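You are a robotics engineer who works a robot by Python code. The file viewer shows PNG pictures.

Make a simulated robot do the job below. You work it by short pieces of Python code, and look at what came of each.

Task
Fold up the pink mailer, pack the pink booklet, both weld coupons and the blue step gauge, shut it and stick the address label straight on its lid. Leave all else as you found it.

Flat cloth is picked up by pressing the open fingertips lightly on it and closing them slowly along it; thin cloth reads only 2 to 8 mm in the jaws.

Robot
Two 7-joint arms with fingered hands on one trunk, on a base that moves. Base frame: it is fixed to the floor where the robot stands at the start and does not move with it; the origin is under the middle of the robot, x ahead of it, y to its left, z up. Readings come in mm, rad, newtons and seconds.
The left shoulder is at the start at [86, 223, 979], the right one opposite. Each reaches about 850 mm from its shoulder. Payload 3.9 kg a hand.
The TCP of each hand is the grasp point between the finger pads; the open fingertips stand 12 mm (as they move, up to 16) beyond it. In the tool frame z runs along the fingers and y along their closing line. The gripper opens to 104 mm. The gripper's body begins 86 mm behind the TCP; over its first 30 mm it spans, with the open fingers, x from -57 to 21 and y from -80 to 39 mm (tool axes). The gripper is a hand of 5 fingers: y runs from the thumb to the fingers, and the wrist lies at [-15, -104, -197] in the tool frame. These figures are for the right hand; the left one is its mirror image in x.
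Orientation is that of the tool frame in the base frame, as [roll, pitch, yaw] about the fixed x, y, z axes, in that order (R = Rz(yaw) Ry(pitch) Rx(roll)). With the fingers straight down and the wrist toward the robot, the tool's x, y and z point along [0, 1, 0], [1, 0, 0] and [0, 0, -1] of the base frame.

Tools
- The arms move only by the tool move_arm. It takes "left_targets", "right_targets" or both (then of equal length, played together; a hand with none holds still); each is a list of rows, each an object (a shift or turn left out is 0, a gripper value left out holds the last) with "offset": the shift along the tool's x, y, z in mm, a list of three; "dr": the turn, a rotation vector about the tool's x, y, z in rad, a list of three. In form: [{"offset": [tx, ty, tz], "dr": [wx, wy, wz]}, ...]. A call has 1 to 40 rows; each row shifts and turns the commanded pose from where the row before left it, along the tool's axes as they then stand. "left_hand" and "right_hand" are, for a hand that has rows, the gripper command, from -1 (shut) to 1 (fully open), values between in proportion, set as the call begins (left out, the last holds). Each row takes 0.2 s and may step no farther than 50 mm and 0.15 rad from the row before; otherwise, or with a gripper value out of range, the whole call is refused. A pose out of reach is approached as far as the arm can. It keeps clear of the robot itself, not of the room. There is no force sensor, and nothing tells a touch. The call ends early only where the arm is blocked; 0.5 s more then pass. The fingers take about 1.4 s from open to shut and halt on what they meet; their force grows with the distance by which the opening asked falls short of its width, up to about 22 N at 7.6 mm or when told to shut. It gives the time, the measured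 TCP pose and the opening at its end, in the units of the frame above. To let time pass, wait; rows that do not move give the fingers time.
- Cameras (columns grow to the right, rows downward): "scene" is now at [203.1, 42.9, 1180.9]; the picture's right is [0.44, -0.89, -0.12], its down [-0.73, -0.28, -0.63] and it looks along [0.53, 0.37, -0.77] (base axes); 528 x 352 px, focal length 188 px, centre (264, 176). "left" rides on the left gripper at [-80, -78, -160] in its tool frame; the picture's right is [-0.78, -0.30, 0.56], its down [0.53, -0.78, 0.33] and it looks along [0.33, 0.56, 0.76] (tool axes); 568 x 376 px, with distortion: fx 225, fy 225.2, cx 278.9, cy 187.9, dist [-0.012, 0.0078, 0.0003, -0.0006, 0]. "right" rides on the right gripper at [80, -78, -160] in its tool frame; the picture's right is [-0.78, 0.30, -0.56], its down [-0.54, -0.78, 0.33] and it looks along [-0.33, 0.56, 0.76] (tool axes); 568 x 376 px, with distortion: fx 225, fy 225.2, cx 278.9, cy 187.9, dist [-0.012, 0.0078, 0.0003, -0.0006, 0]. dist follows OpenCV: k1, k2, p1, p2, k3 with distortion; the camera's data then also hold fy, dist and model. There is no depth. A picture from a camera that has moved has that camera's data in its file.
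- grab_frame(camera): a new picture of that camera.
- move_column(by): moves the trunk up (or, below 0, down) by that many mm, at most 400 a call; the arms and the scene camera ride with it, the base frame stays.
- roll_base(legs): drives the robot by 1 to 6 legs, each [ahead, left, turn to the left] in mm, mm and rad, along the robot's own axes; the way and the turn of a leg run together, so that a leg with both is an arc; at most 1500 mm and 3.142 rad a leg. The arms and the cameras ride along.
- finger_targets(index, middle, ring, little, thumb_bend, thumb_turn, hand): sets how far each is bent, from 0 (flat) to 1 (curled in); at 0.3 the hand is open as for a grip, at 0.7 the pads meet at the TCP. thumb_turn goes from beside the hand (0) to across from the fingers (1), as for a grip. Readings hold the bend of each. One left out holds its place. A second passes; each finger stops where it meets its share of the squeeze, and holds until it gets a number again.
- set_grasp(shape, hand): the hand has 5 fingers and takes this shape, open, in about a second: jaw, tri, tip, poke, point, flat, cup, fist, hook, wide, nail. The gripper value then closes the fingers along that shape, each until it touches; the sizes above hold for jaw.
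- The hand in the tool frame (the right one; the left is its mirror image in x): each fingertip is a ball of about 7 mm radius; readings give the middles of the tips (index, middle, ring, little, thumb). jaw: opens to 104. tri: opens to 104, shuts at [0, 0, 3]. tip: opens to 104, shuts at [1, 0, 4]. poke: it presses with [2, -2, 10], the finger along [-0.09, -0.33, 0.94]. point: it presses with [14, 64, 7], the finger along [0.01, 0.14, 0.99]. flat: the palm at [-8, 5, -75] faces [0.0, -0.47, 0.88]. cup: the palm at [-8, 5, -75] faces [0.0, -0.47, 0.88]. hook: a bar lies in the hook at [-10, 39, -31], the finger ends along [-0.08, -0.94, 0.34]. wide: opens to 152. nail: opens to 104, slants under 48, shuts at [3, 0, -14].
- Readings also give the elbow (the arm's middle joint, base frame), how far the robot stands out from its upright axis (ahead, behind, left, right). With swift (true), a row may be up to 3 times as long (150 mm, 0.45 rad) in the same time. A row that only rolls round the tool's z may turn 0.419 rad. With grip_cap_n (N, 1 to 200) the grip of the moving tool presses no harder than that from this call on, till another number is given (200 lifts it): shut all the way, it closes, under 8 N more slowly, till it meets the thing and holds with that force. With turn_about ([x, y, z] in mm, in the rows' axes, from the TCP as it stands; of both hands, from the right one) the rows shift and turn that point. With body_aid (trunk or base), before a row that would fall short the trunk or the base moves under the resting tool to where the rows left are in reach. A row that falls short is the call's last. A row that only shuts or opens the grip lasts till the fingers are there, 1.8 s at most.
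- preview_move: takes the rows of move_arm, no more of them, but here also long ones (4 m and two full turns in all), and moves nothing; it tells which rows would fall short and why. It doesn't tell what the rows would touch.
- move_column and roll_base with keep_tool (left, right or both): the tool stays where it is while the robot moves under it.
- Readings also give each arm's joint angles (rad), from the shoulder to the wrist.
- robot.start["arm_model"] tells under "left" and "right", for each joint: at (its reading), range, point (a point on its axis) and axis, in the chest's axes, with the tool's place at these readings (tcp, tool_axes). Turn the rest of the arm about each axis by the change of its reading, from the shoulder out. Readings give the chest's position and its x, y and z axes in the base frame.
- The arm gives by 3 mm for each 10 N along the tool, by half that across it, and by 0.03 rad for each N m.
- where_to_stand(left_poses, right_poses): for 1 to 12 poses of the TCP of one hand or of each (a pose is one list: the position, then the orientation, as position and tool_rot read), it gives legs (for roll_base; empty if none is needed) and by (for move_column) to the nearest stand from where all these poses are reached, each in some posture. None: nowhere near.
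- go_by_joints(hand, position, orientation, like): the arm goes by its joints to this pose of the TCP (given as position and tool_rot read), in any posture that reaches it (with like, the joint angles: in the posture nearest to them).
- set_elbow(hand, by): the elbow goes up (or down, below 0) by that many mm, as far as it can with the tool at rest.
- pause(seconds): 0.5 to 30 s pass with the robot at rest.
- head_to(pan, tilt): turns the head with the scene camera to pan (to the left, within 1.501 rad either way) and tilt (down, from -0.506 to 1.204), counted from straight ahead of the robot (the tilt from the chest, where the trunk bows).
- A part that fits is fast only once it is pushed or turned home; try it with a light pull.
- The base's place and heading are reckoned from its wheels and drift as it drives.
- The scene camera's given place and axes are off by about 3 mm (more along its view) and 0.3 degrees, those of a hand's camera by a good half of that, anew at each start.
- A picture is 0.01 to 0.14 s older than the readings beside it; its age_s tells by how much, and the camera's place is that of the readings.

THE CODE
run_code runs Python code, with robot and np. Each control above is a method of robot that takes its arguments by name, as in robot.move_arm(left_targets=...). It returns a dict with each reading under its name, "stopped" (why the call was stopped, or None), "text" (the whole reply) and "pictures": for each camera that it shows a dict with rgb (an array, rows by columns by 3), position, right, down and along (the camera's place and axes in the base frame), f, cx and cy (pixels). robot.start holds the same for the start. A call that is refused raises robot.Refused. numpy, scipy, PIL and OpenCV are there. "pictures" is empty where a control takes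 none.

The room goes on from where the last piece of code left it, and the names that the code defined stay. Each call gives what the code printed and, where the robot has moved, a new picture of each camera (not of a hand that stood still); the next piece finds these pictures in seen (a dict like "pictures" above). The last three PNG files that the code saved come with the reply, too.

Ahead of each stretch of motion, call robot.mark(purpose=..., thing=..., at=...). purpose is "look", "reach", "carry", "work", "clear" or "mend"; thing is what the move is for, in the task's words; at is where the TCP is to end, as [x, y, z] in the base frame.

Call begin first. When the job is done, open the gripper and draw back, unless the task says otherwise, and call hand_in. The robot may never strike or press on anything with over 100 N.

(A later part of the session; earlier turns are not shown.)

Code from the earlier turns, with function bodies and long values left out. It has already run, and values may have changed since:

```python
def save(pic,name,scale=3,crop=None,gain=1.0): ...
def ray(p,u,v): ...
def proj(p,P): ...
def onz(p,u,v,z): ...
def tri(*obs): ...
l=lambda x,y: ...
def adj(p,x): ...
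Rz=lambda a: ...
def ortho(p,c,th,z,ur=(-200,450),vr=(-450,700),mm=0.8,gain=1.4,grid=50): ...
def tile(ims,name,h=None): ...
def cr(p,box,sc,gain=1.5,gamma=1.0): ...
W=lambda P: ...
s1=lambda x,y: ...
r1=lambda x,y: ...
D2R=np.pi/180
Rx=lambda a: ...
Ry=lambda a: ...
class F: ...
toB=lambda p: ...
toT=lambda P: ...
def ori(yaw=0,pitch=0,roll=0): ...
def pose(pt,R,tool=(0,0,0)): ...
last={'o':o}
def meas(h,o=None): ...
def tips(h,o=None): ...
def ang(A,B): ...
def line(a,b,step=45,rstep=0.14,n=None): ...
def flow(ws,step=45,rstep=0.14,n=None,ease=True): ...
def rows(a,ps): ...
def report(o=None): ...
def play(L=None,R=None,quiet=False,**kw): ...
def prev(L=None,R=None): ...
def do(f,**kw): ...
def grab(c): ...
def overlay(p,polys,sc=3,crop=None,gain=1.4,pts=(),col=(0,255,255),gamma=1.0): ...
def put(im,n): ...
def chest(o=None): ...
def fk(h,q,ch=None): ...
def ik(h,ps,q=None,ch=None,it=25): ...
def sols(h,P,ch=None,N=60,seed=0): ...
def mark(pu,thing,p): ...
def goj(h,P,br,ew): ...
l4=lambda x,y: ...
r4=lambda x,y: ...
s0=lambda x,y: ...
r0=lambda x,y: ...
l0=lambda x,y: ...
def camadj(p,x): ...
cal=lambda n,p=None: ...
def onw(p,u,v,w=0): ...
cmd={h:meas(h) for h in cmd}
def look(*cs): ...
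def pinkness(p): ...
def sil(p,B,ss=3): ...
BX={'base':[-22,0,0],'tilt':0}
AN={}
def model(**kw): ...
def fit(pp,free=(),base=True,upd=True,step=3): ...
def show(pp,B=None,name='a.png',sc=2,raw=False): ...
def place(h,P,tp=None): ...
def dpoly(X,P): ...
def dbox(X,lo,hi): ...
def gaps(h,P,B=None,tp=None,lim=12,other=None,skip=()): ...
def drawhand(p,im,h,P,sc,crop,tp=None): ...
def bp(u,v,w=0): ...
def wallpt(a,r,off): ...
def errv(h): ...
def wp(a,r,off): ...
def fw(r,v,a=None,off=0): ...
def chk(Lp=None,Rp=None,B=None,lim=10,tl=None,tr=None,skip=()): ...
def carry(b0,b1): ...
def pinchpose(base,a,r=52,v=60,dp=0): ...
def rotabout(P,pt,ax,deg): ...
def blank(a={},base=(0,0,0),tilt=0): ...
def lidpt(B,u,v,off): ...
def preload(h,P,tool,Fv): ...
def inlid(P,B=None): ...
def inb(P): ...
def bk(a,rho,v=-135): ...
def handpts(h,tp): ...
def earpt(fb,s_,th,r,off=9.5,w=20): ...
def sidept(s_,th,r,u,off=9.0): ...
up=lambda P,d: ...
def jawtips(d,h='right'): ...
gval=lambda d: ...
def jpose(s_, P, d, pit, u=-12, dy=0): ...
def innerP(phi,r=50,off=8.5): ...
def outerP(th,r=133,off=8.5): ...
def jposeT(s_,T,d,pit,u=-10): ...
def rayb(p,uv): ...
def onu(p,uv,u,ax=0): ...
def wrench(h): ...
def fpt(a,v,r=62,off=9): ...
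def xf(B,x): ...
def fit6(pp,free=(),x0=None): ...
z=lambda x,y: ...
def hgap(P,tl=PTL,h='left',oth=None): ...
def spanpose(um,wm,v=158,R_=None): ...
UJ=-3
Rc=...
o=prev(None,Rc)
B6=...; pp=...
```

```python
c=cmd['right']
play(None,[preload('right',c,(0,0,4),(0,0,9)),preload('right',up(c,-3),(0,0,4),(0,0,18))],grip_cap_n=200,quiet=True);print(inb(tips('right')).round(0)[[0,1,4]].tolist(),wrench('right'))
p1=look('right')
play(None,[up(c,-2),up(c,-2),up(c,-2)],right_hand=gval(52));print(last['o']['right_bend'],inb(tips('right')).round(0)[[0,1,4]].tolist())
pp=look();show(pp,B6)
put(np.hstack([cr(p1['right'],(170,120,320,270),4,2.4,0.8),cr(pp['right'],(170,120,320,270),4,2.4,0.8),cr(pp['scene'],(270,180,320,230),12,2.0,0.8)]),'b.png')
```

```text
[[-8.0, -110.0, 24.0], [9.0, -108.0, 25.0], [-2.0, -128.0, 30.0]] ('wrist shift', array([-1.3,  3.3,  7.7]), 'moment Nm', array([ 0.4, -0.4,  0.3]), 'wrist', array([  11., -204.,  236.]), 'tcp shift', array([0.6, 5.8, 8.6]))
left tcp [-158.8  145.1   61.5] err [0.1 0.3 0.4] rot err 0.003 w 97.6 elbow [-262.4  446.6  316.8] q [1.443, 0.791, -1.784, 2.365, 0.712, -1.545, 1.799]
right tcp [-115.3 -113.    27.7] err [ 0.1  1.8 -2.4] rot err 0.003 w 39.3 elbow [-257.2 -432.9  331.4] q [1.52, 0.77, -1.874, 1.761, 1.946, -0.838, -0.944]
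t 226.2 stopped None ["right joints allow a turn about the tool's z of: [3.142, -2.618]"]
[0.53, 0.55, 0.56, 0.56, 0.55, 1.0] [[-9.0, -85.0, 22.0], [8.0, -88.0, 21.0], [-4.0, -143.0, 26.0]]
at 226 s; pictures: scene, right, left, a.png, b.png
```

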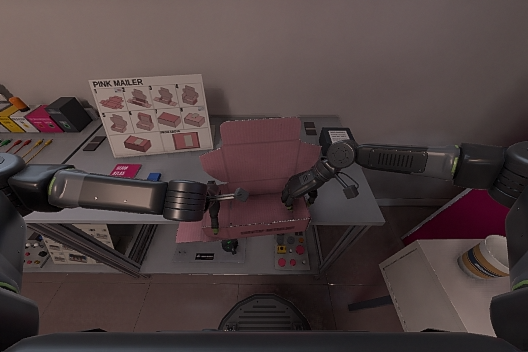

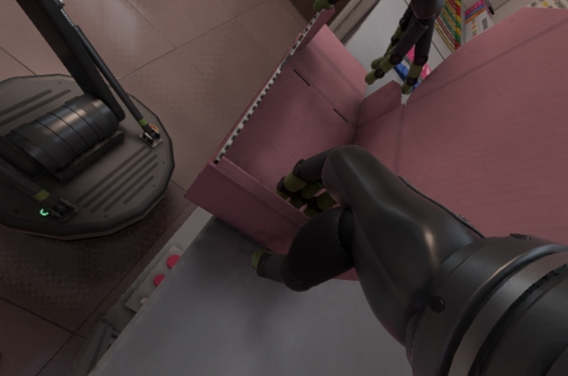

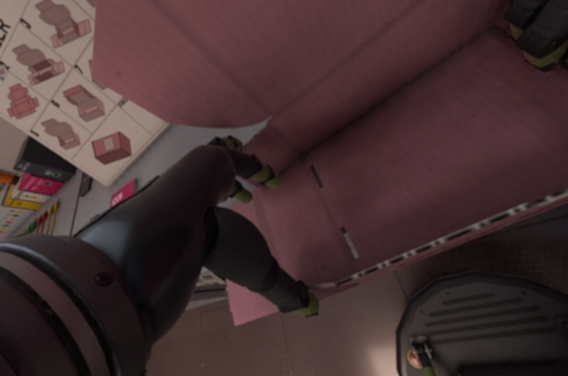

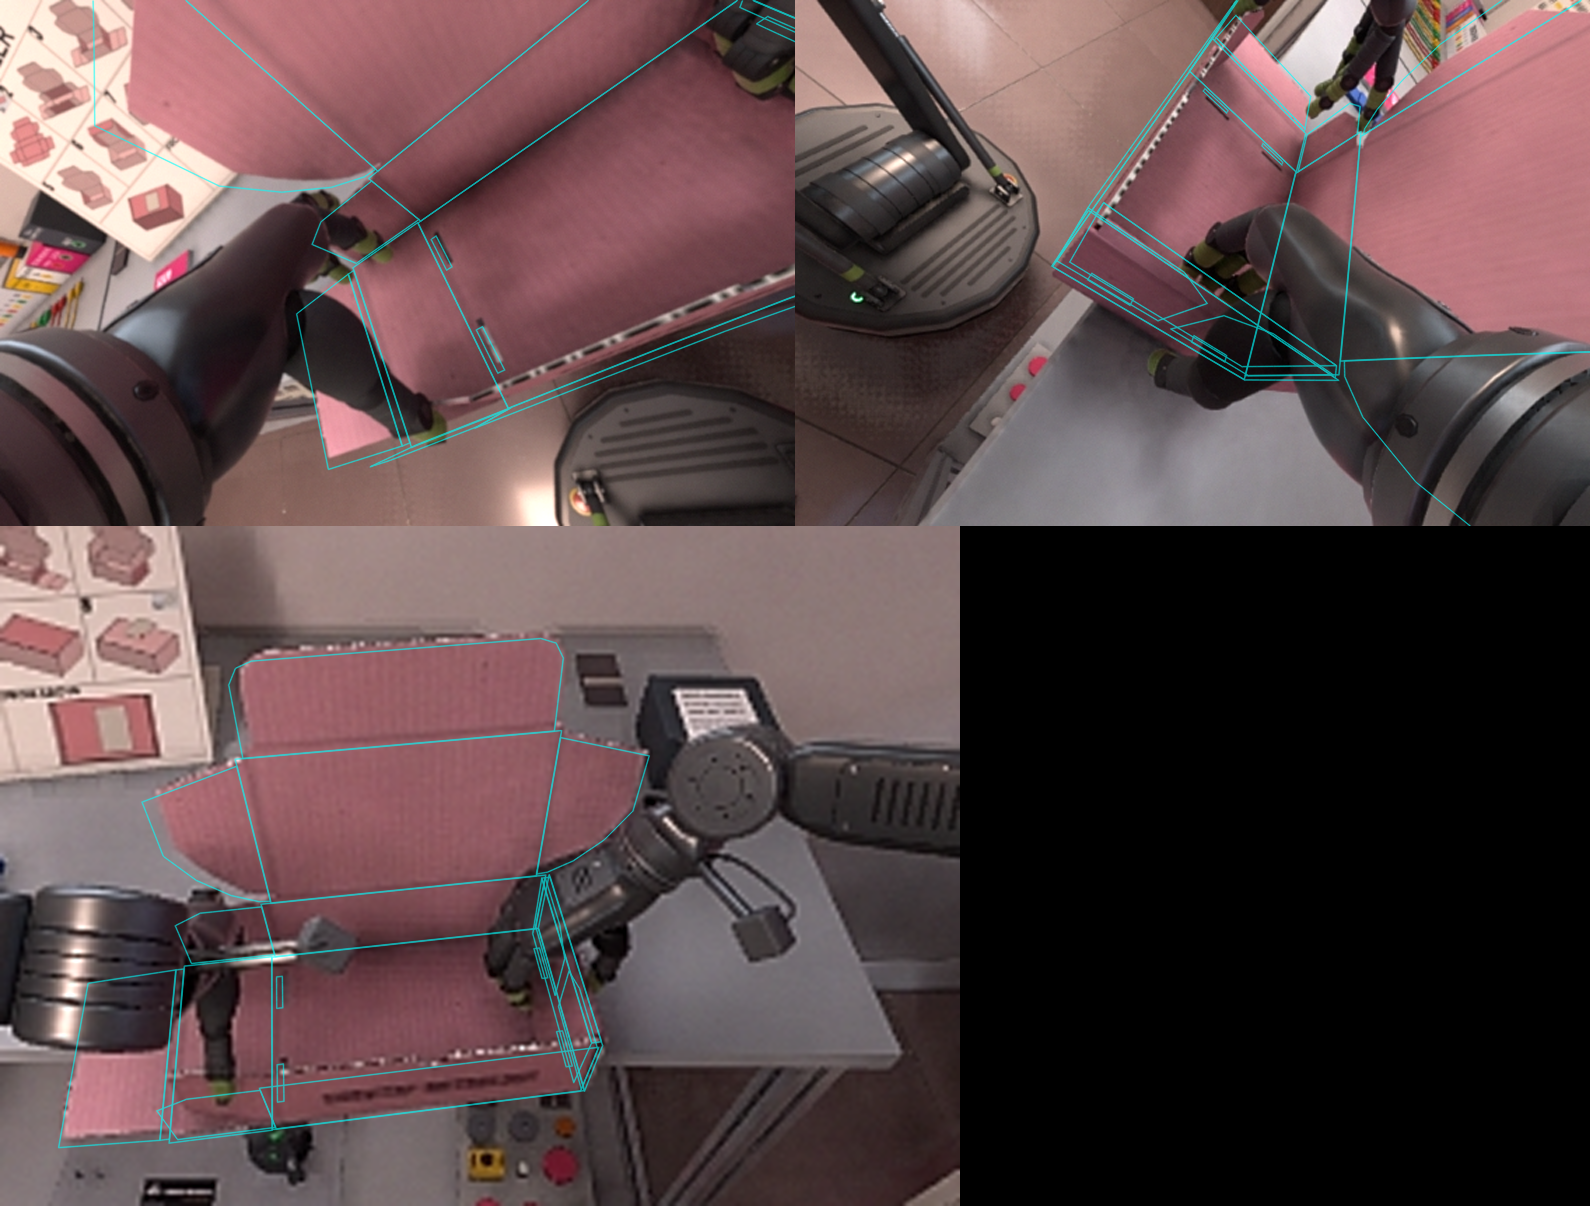

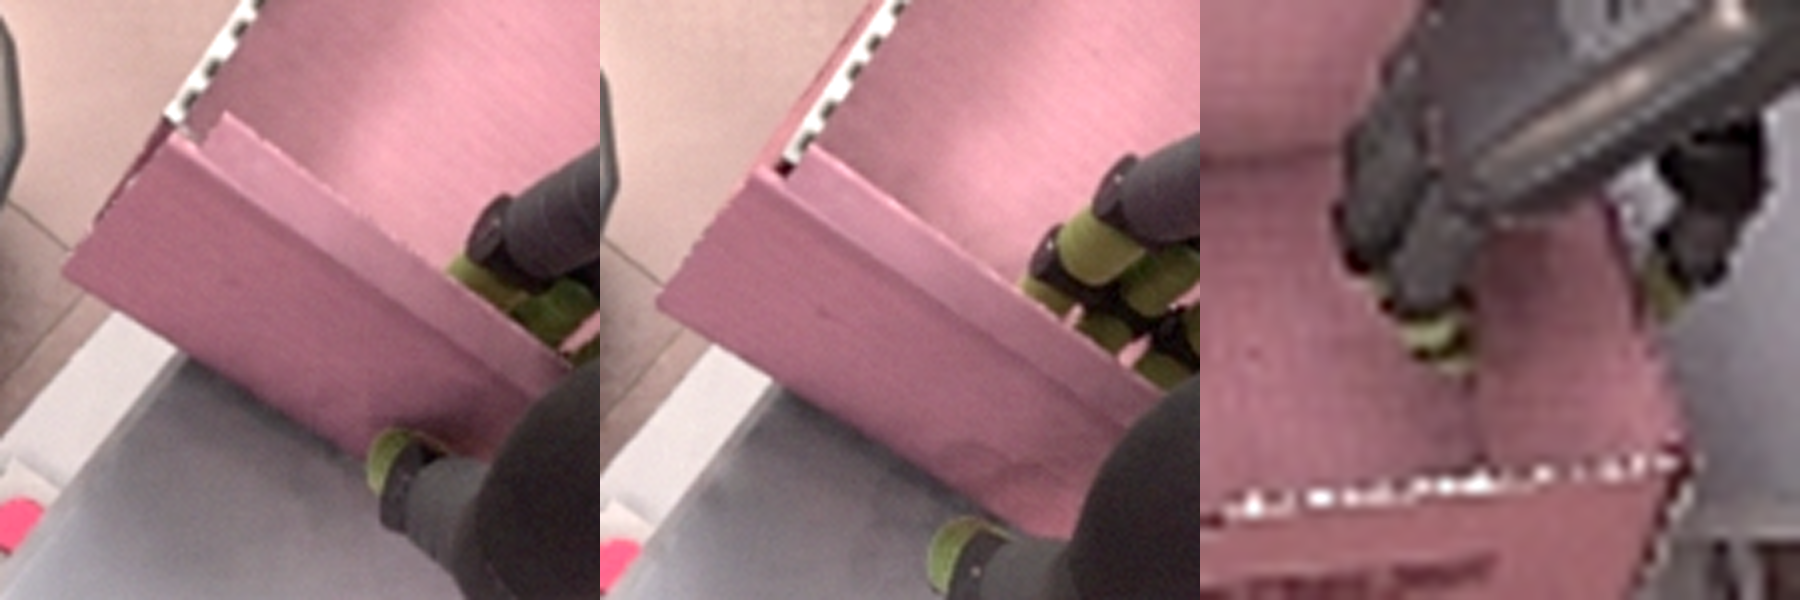

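```python
print(last['o']['left_bend'],last['o']['left_fingertips'])
AN.update(f=95,b=87,oR=87,iR=165);fit(pp,free=['b','f']);print(inb(tips('left')).round(0),inb(tips('right')).round(0));B6,x6=fit6(pp,['b']);show(pp,B6)
put(np.hstack([cr(pp['right'],(340,20,450,130),8,2.4,0.8),cr(pp['left'],(170,110,280,220),8,2.4,0.8)]),'b.png')
```

```text
[0.36, 0.02, 0.36, 0.31, 0.18, 0.98] [[-6.2, 50.2, 3.4], [11.4, 103.6, -16.2], [27.6, 52.1, -0.3], [43.8, 56.3, -18.5], [1.3, -61.0, 0.4]]
base [-126.2    0.4    6. ] tilt 0.1 {'f': 99.1, 'fl': 0.0, 'b': 87.4, 'lid': -0.6, 'ebR': 90.0, 'efR': 90.0, 'oR': 87.0, 'iR': 165.0}
[[ 33. 143.  55.]
 [ 87. 162.  71.]
 [ 34. 177.  58.]
 [ 39. 193.  76.]
 [-78. 147.  65.]] [[  -8.  -84.   22.]
 [   9.  -86.   21.]
 [  26.  -87.   26.]
 [  40.  -84.   38.]
 [  -1. -141.   26.]]
shift [ 0.   0.4 -0.2] rot [ 0.1  0.9 -0. ] {'b': np.float64(88.3)} cost 31311 31115
at 226 s; pictures: a.png, b.png
```

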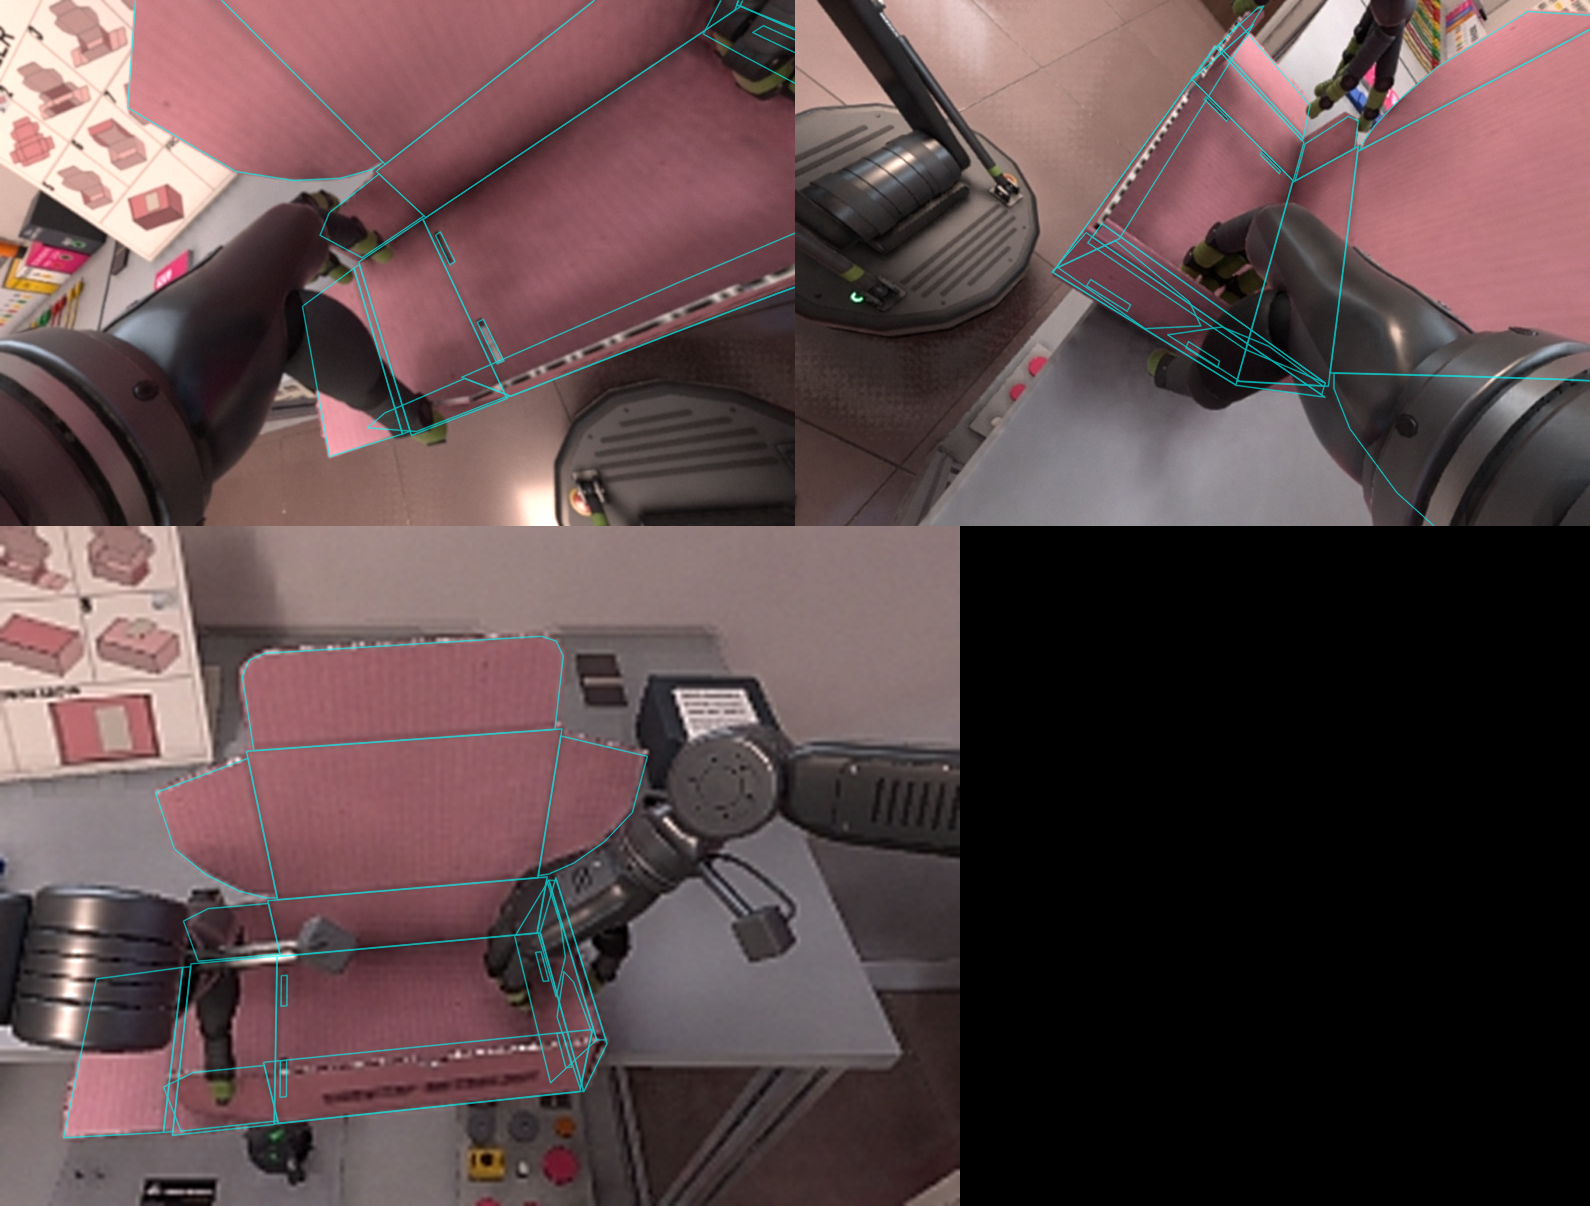

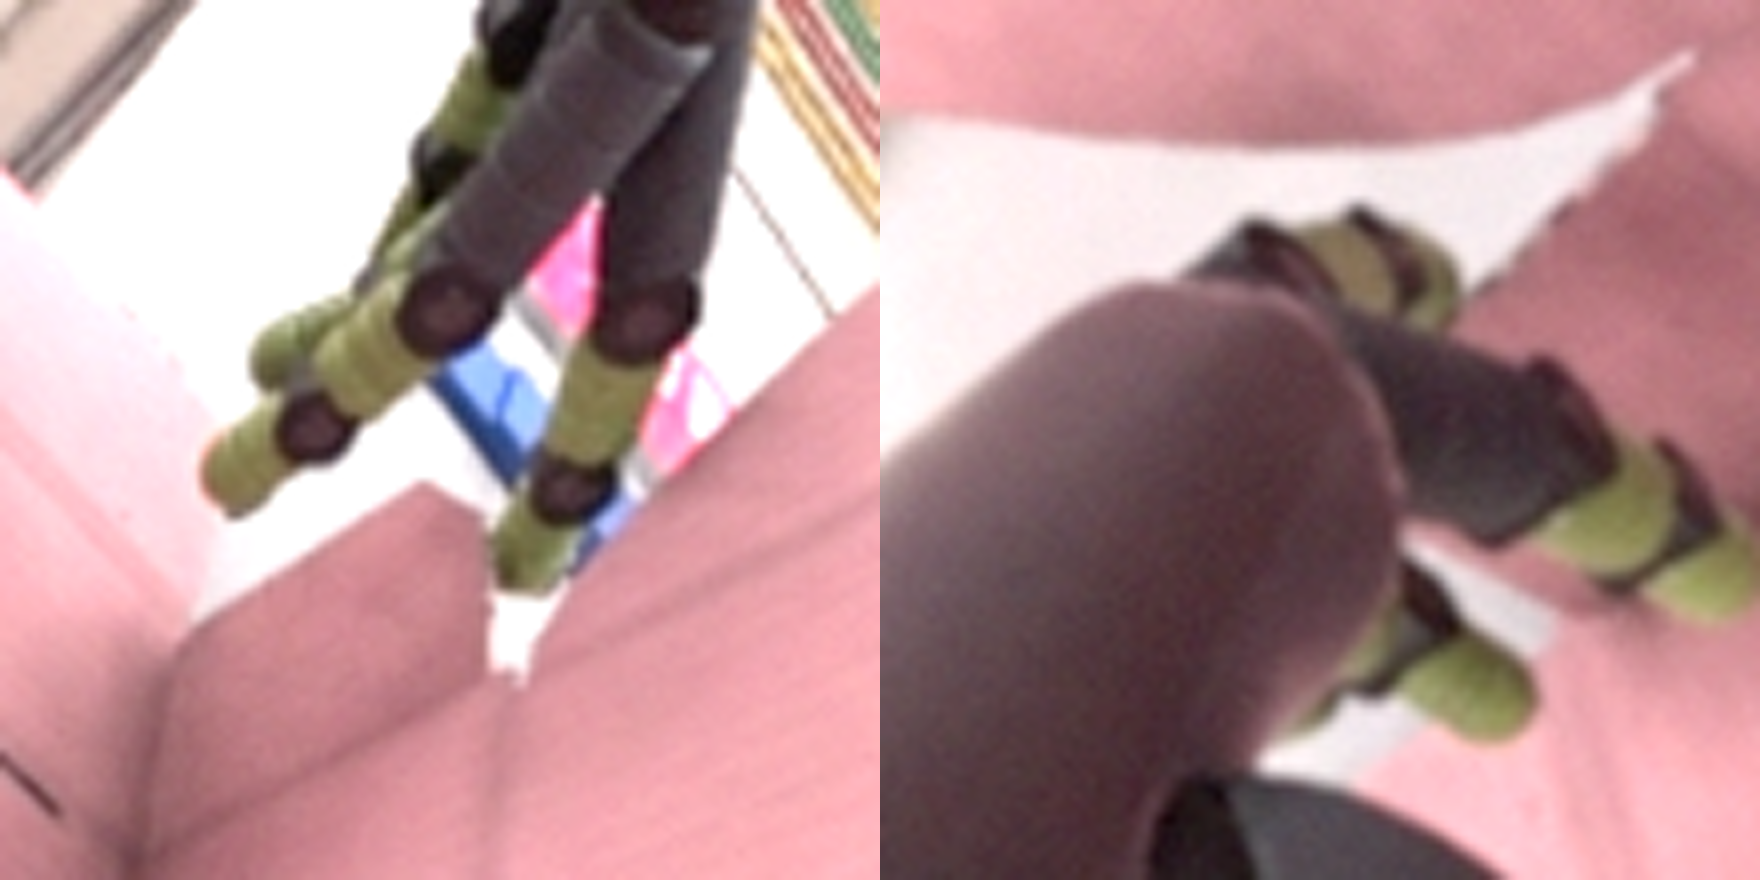

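```python
by=BX['base'][2];AN.update(f=91,b=91,oR=90,iR=180);UJ=-3
def jposeC(s_,C,pit,u=-3): return pose(bp(u,s_*(120-C[0]),C[1]),ori(BX['base'][2]-s_*90,pit),(0,0,4))
c=cmd['left'];Lp=[(c[0]+Rz(by*D2R)@[-4,0,-1],c[1])]
Rp=[jposeC(-1,(8,28),3),jposeC(-1,(8,31),10),jposeC(-1,(6,32),16),jposeC(-1,(4.5,32),19),jposeC(-1,(3.5,32),20),jposeC(-1,(3.5,32),20)]
Rs=[preload('right',jposeC(-1,(3.5,32-k*0.6),20-k*6),(0,0,4),(0,0,min(k*7,24))) for k in range(1,6)]
chk(None,[Rp[-1],jposeC(-1,(3.5,28),-10)],model(),5,tr=jawtips(21))
o=prev(Lp,Rp+Rs)
if 'short' not in o['text']:
    mark('work','pink mailer: right inner panel tabs',jposeC(-1,(3.5,28),-10))
    play(Lp,Rp[:1],quiet=True);play(None,Rp[1:],right_hand=-1,quiet=True);w0=99
    for i in range(4):
        T_=tips('right');d=np.linalg.norm(T_[0]-T_[4]);print(round(d,1),last['o']['right_bend'],inb(T_).round(0)[[0,1,4]].tolist())
        if d<24 or w0-d<0.7: break
        w0=d;do('pause',seconds=0.5)
    p1=look('right')
    if d<24:
        play(None,Rs);print(last['o']['right_bend'],inb(tips('right')).round(0)[[0,1,4]].tolist(),wrench('right'))
    pp=look();fit(pp,free=['b']);show(pp)
    put(np.hstack([cr(p1['right'],(160,110,310,260),6,2.4,0.8),cr(pp['right'],(160,110,310,260),6,2.4,0.8)]),'b.png')
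```

```text
0 ['R:efR-i3 3', 'R:ebR-l2 -2', 'R:oR-t2 -0', 'R:sR-l2 -5', 'R:iR-l2 -6']
1 ['R:efR-t2 3', 'R:ebR-m3 3', 'R:oR-t2 -0', 'R:sR-t2 4', 'R:iR-m3 -1']
every row is in reach
left fingertips at the last pose, as now bent (base frame): [[342.0, 237.0, 935.0], [381.0, 278.0, 955.0], [327.0, 267.0, 939.0], [324.0, 283.0, 957.0], [244.0, 190.0, 945.0]]
right fingertips at the last pose, as now bent (base frame): [[421.0, 4.0, 895.0], [436.0, 12.0, 895.0], [450.0, 20.0, 900.0], [461.0, 30.0, 911.0], [449.0, -38.0, 908.0]]
19.4 [0.69, 0.69, 0.67, 0.66, 0.65, 1.0] [[-9.0, -106.0, 35.0], [8.0, -106.0, 36.0], [-4.0, -124.0, 32.0]]
left tcp [-164.8  142.3   60.3] err [-1.9 -2.2  0.2] rot err 0.004 w 80.5 elbow [-262.5  443.9  313. ] q [1.435, 0.787, -1.787, 2.374, 0.7, -1.553, 1.812]
right tcp [-113.7 -124.2   26.9] err [0.1 1.  3.2] rot err 0.011 w 8.8 elbow [-250.9 -425.2  337.8] q [1.543, 0.737, -1.876, 1.794, 1.758, -0.904, -0.745]
t 230.5 stopped None ["right joints allow a turn about the tool's z of: [3.142, -2.618]"]
[0.7, 0.71, 0.67, 0.71, 0.66, 1.0] [[-5.0, -119.0, 23.0], [10.0, -117.0, 24.0], [-0.0, -135.0, 28.0]] ('wrist shift', array([-0.9, -0.8,  2.8]), 'moment Nm', array([ 0.3, -0.2,  0.1]), 'wrist', array([  11., -185.,  242.]), 'tcp shift', array([0.2, 1. , 3.2]))
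base [-115.5   -6.6    3.2] tilt 0.1 {'f': 91.0, 'fl': 0.0, 'b': 92.0, 'lid': -0.6, 'ebR': 90.0, 'efR': 90.0, 'oR': 90.0, 'iR': 180.0}
at 230 s; pictures: scene, right, left, a.png, b.png
```

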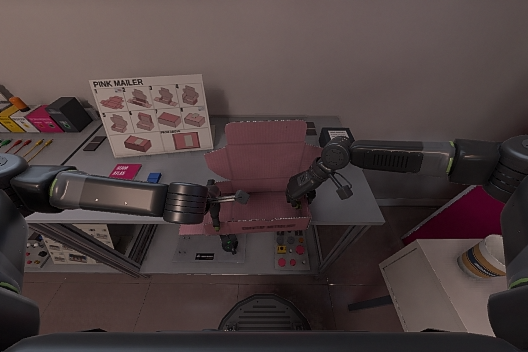

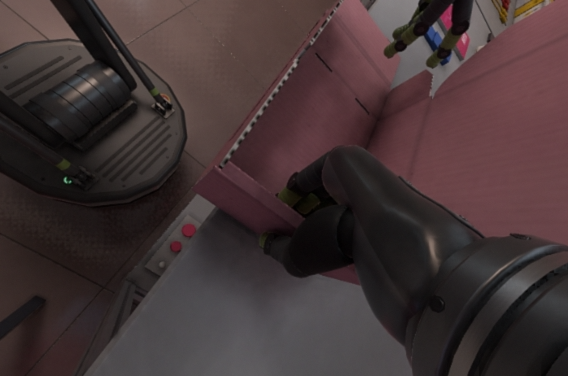

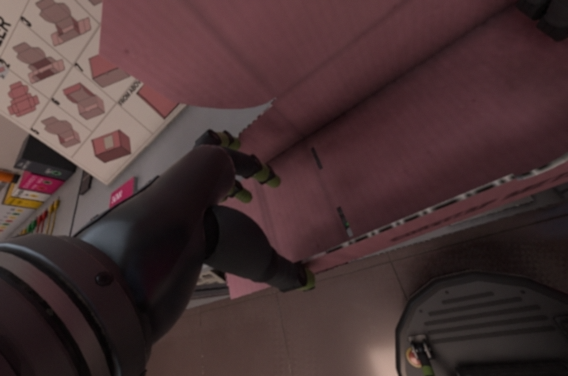

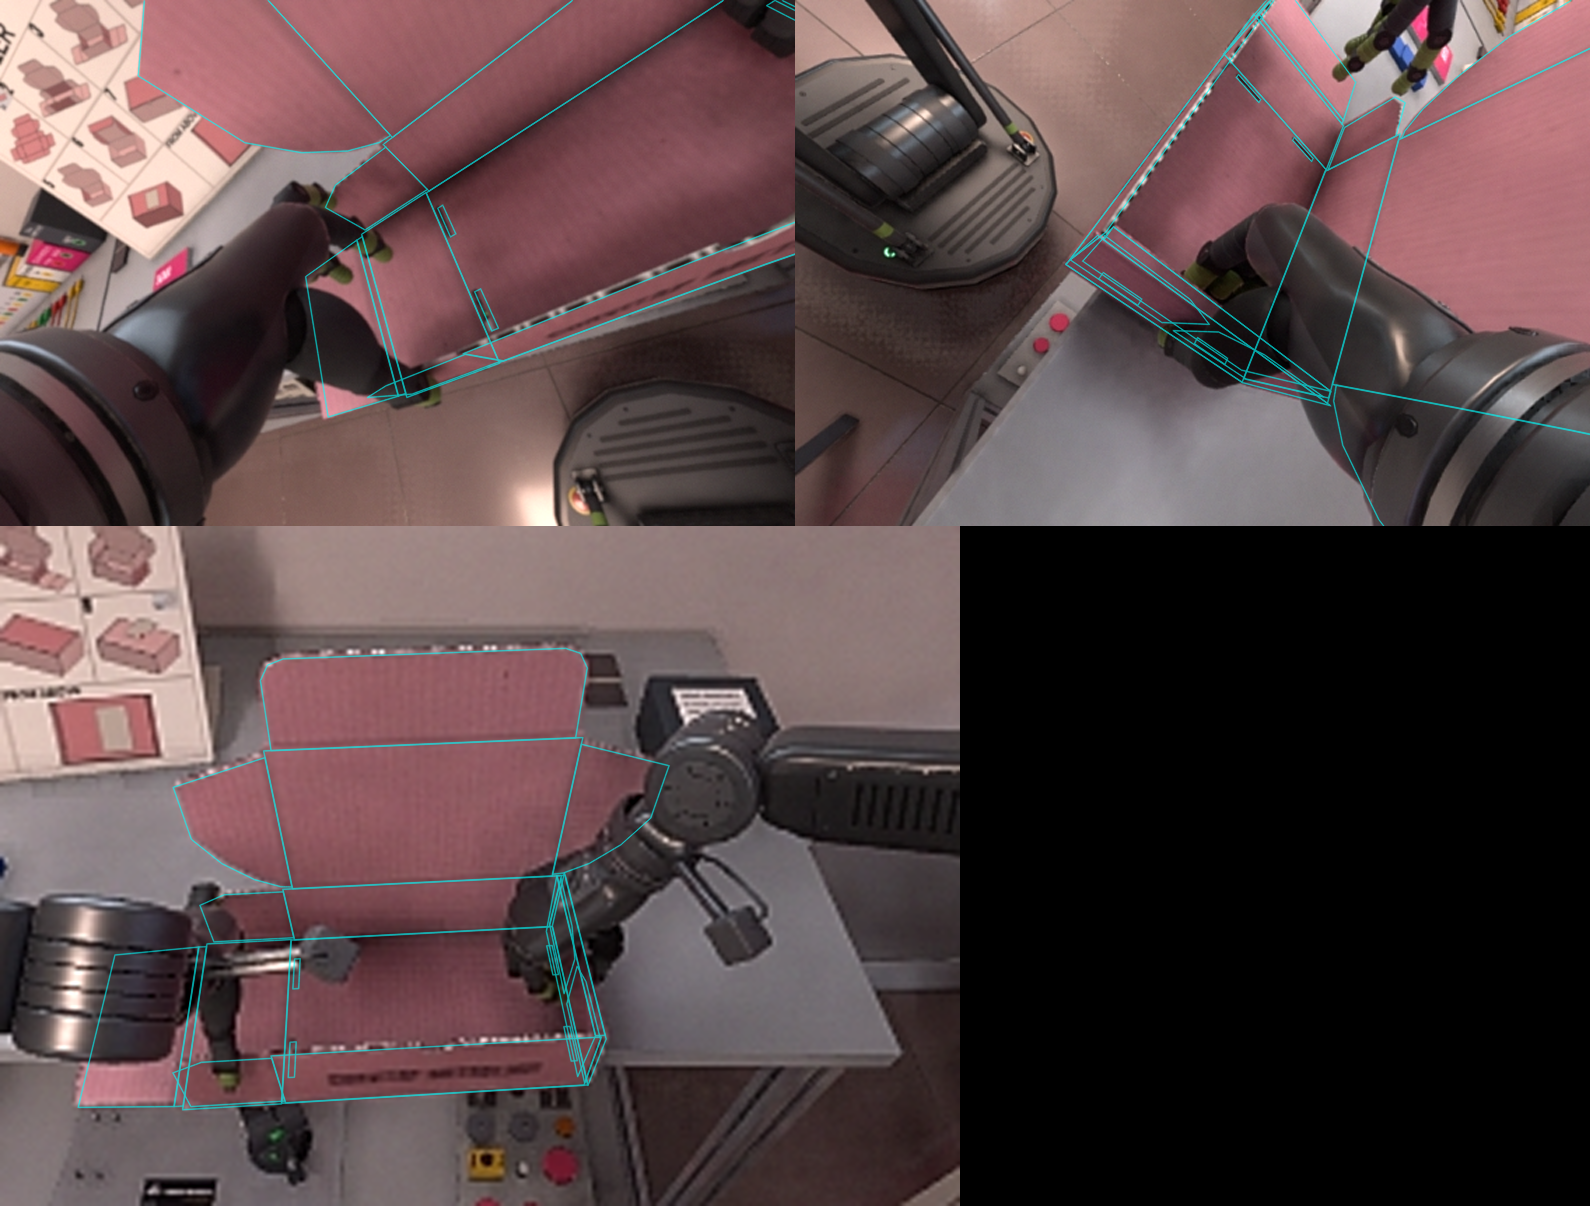

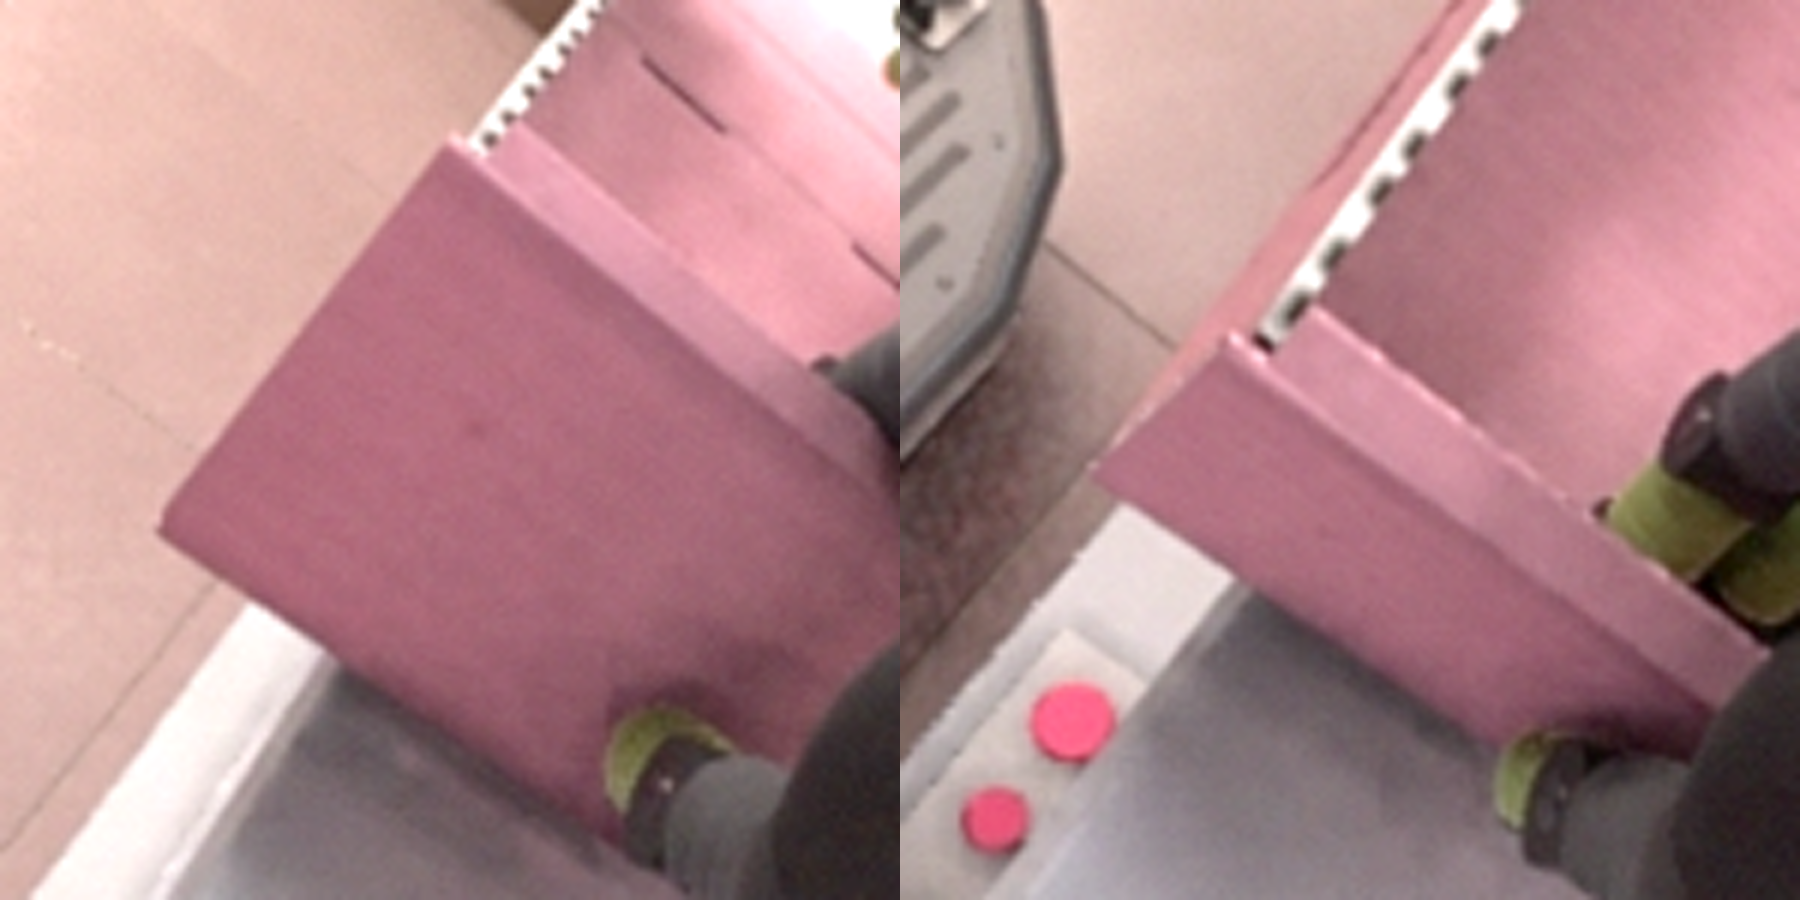

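```python
c=cmd['right'];print(inb(tips('right')).round(0)[[0,1,4]].tolist(),inb(tips('left')).round(0).tolist(),last['o']['left_bend'])
d_=Rz(BX['base'][2]*D2R)@np.array([0,-1.5,-4.])
Rp=[(c[0]+d_*k,c[1]) for k in(1,2,3)]
play(None,Rp,quiet=True);print(inb(tips('right')).round(0)[[0,1,4]].tolist(),wrench('right'));p1=look('right')
m=meas('right');Ro=(m[0]+[0,0,1],c[1])
play(None,[Rp[-1],Ro,Ro],right_hand=gval(46));print(last['o']['right_bend'],inb(tips('right')).round(0)[[0,1,4]].tolist())
pp=look();fit(pp,free=['b']);show(pp)
put(np.hstack([cr(p1['right'],(170,120,320,270),4,2.4,0.8),cr(pp['right'],(170,120,320,270),4,2.4,0.8),cr(pp['scene'],(270,180,320,230),12,2.0,0.8)]),'b.png')
```

```text
[[-10.0, -111.0, 23.0], [6.0, -109.0, 24.0], [-4.0, -127.0, 28.0]] [[9.0, 149.0, 54.0], [61.0, 171.0, 74.0], [9.0, 183.0, 57.0], [13.0, 200.0, 75.0], [-85.0, 147.0, 58.0]] [0.36, 0.03, 0.36, 0.31, 0.33, 0.97]
[[-10.0, -110.0, 22.0], [6.0, -108.0, 23.0], [-5.0, -127.0, 26.0]] ('wrist shift', array([-2.2,  3.2, 12.9]), 'moment Nm', array([ 0.5, -0.5,  0.1]), 'wrist', array([   8., -177.,  240.]), 'tcp shift', array([ 1. ,  6.3, 13.5]))
left tcp [-162.8  142.9   59.3] err [ 0.1 -1.5 -0.8] rot err 0.006 w 80.5 elbow [-262.5  443.9  313. ] q [1.435, 0.787, -1.787, 2.375, 0.702, -1.555, 1.812]
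right tcp [-113.3 -125.2   25.3] err [-0.4 -1.8 -0.9] rot err 0.007 w 31.9 elbow [-247.1 -424.2  336.3] q [1.538, 0.735, -1.871, 1.796, 1.745, -0.913, -0.738]
t 233.4 stopped None ["right joints allow a turn about the tool's z of: [3.142, -2.618]"]
[0.55, 0.57, 0.58, 0.58, 0.58, 1.0] [[-12.0, -95.0, 14.0], [5.0, -95.0, 17.0], [-3.0, -143.0, 28.0]]
base [-110.8  -19.3    1.5] tilt 0.1 {'f': 91.0, 'fl': 0.0, 'b': 91.9, 'lid': -0.6, 'ebR': 90.0, 'efR': 90.0, 'oR': 90.0, 'iR': 180.0}
at 233 s; pictures: scene, right, a.png, b.png
```

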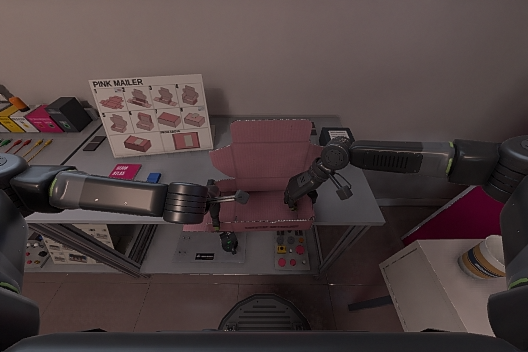

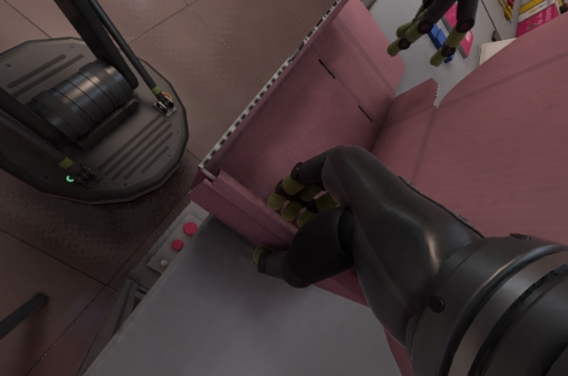

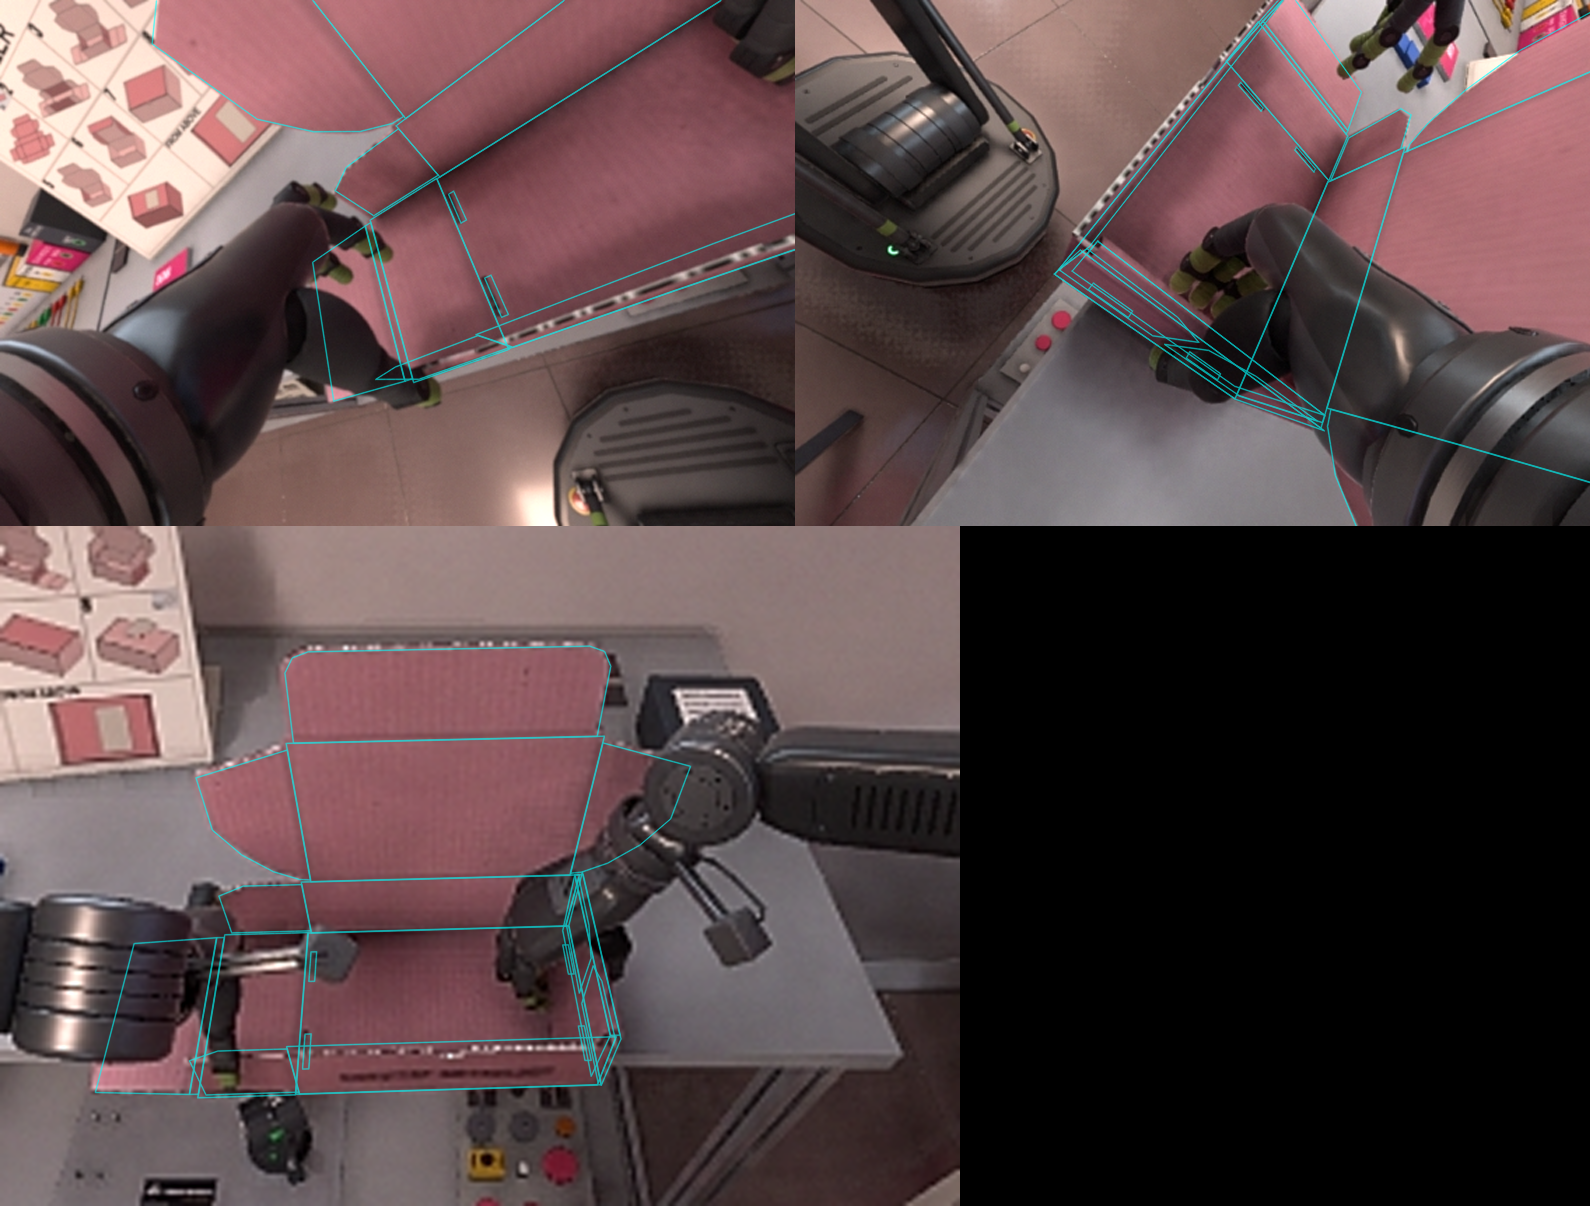

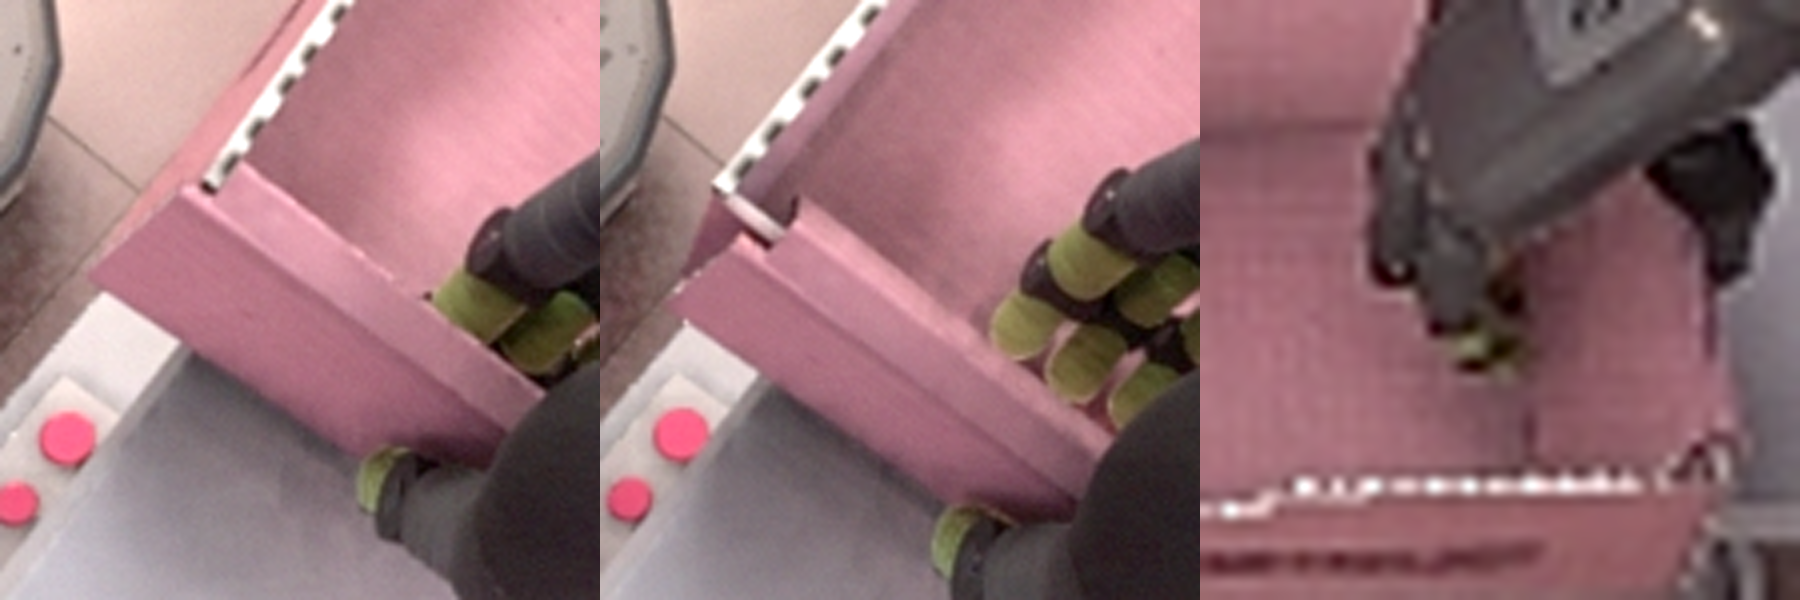

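```python
print(inb(tips('right')).round(0).tolist(),inb(tips('left')).round(0).tolist());by=BX['base'][2]
put(cr(pp['left'],(0,0,200,190),6,2.0,0.9),'c.png')
Rp=[jposeC(-1,(14,34),-6,0),jposeC(-1,(14,38),0,8)]
Rq=[jposeC(-1,(11,37),3,10),jposeC(-1,(8,35),6,10),jposeC(-1,(5,33),9,10),jposeC(-1,(3.5,32),12,10),jposeC(-1,(3.5,32),12,10)]
c=cmd['left'];e=Rz(by*D2R)@np.array([1,0,0.])
La=[(c[0]+e*6,c[1]),(c[0]+e*14,c[1])];Lb=[(c[0]+e*k,c[1]) for k in(17,20,22)]
o=prev(La+Lb,Rp+Rq)
if 'short' not in o['text']:
    mark('work','pink mailer: right inner panel',Rq[-1])
    play(La,Rp,quiet=True);play(Lb,Rq,right_hand=-1,quiet=True);w0=99
    for i in range(4):
        T_=tips('right');d=np.linalg.norm(T_[0]-T_[4]);print(round(d,1),last['o']['right_bend'],inb(T_).round(0)[[0,1,4]].tolist())
        if d<24 or w0-d<0.7: break
        w0=d;do('pause',seconds=0.5)
    report();pp=look();fit(pp,free=['b']);show(pp);print(inb(tips('right')).round(0).tolist(),inb(tips('left')).round(0).tolist())
```

```text
[[-14.0, -82.0, 14.0], [4.0, -82.0, 17.0], [21.0, -81.0, 21.0], [36.0, -75.0, 32.0], [-3.0, -130.0, 28.0]] [[2.0, 163.0, 53.0], [53.0, 186.0, 73.0], [1.0, 197.0, 56.0], [4.0, 214.0, 74.0], [-92.0, 157.0, 57.0]]
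every row is in reach
left fingertips at the last pose, as now bent (base frame): [[362.0, 245.0, 935.0], [401.0, 285.0, 957.0], [347.0, 276.0, 939.0], [344.0, 292.0, 957.0], [277.0, 204.0, 941.0]]
right fingertips at the last pose, as now bent (base frame): [[441.0, 2.0, 918.0], [457.0, 7.0, 919.0], [474.0, 12.0, 922.0], [488.0, 17.0, 934.0], [465.0, -41.0, 909.0]]
20.7 [0.64, 0.66, 0.65, 0.66, 0.76, 1.0] [[5.0, -101.0, 34.0], [20.0, -105.0, 34.0], [8.0, -121.0, 33.0]]
left tcp [-142.2  143.5   61.5] err [-1.3 -1.6  1.4] rot err 0.004 w 80.5 elbow [-259.9  446.2  315.6] q [1.442, 0.784, -1.768, 2.307, 0.723, -1.513, 1.759]
right tcp [ -97.9 -137.2   34.1] err [-0.1 -0.8 -1.8] rot err 0.007 w 15.4 elbow [-302.3 -471.2  287.5] q [1.265, 0.929, -1.6, 1.674, 2.187, -0.841, -1.255]
t 235.7 stopped None ["left joints allow a turn about the tool's z of: [4.363, -1.396]", "right joints allow a turn about the tool's z of: [0.524, -2.443]"]
base [-74.4 -11.5  -9.7] tilt 0.1 {'f': 91.0, 'fl': 0.0, 'b': 88.6, 'lid': -0.6, 'ebR': 90.0, 'efR': 90.0, 'oR': 90.0, 'iR': 180.0}
[[-10.0, -112.0, 34.0], [5.0, -113.0, 34.0], [21.0, -110.0, 37.0], [38.0, -108.0, 49.0], [-3.0, -131.0, 33.0]] [[-43.0, 151.0, 55.0], [2.0, 183.0, 76.0], [-52.0, 184.0, 58.0], [-51.0, 201.0, 76.0], [-135.0, 127.0, 59.0]]
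at 236 s; pictures: scene, right, left, c.png, a.png
```

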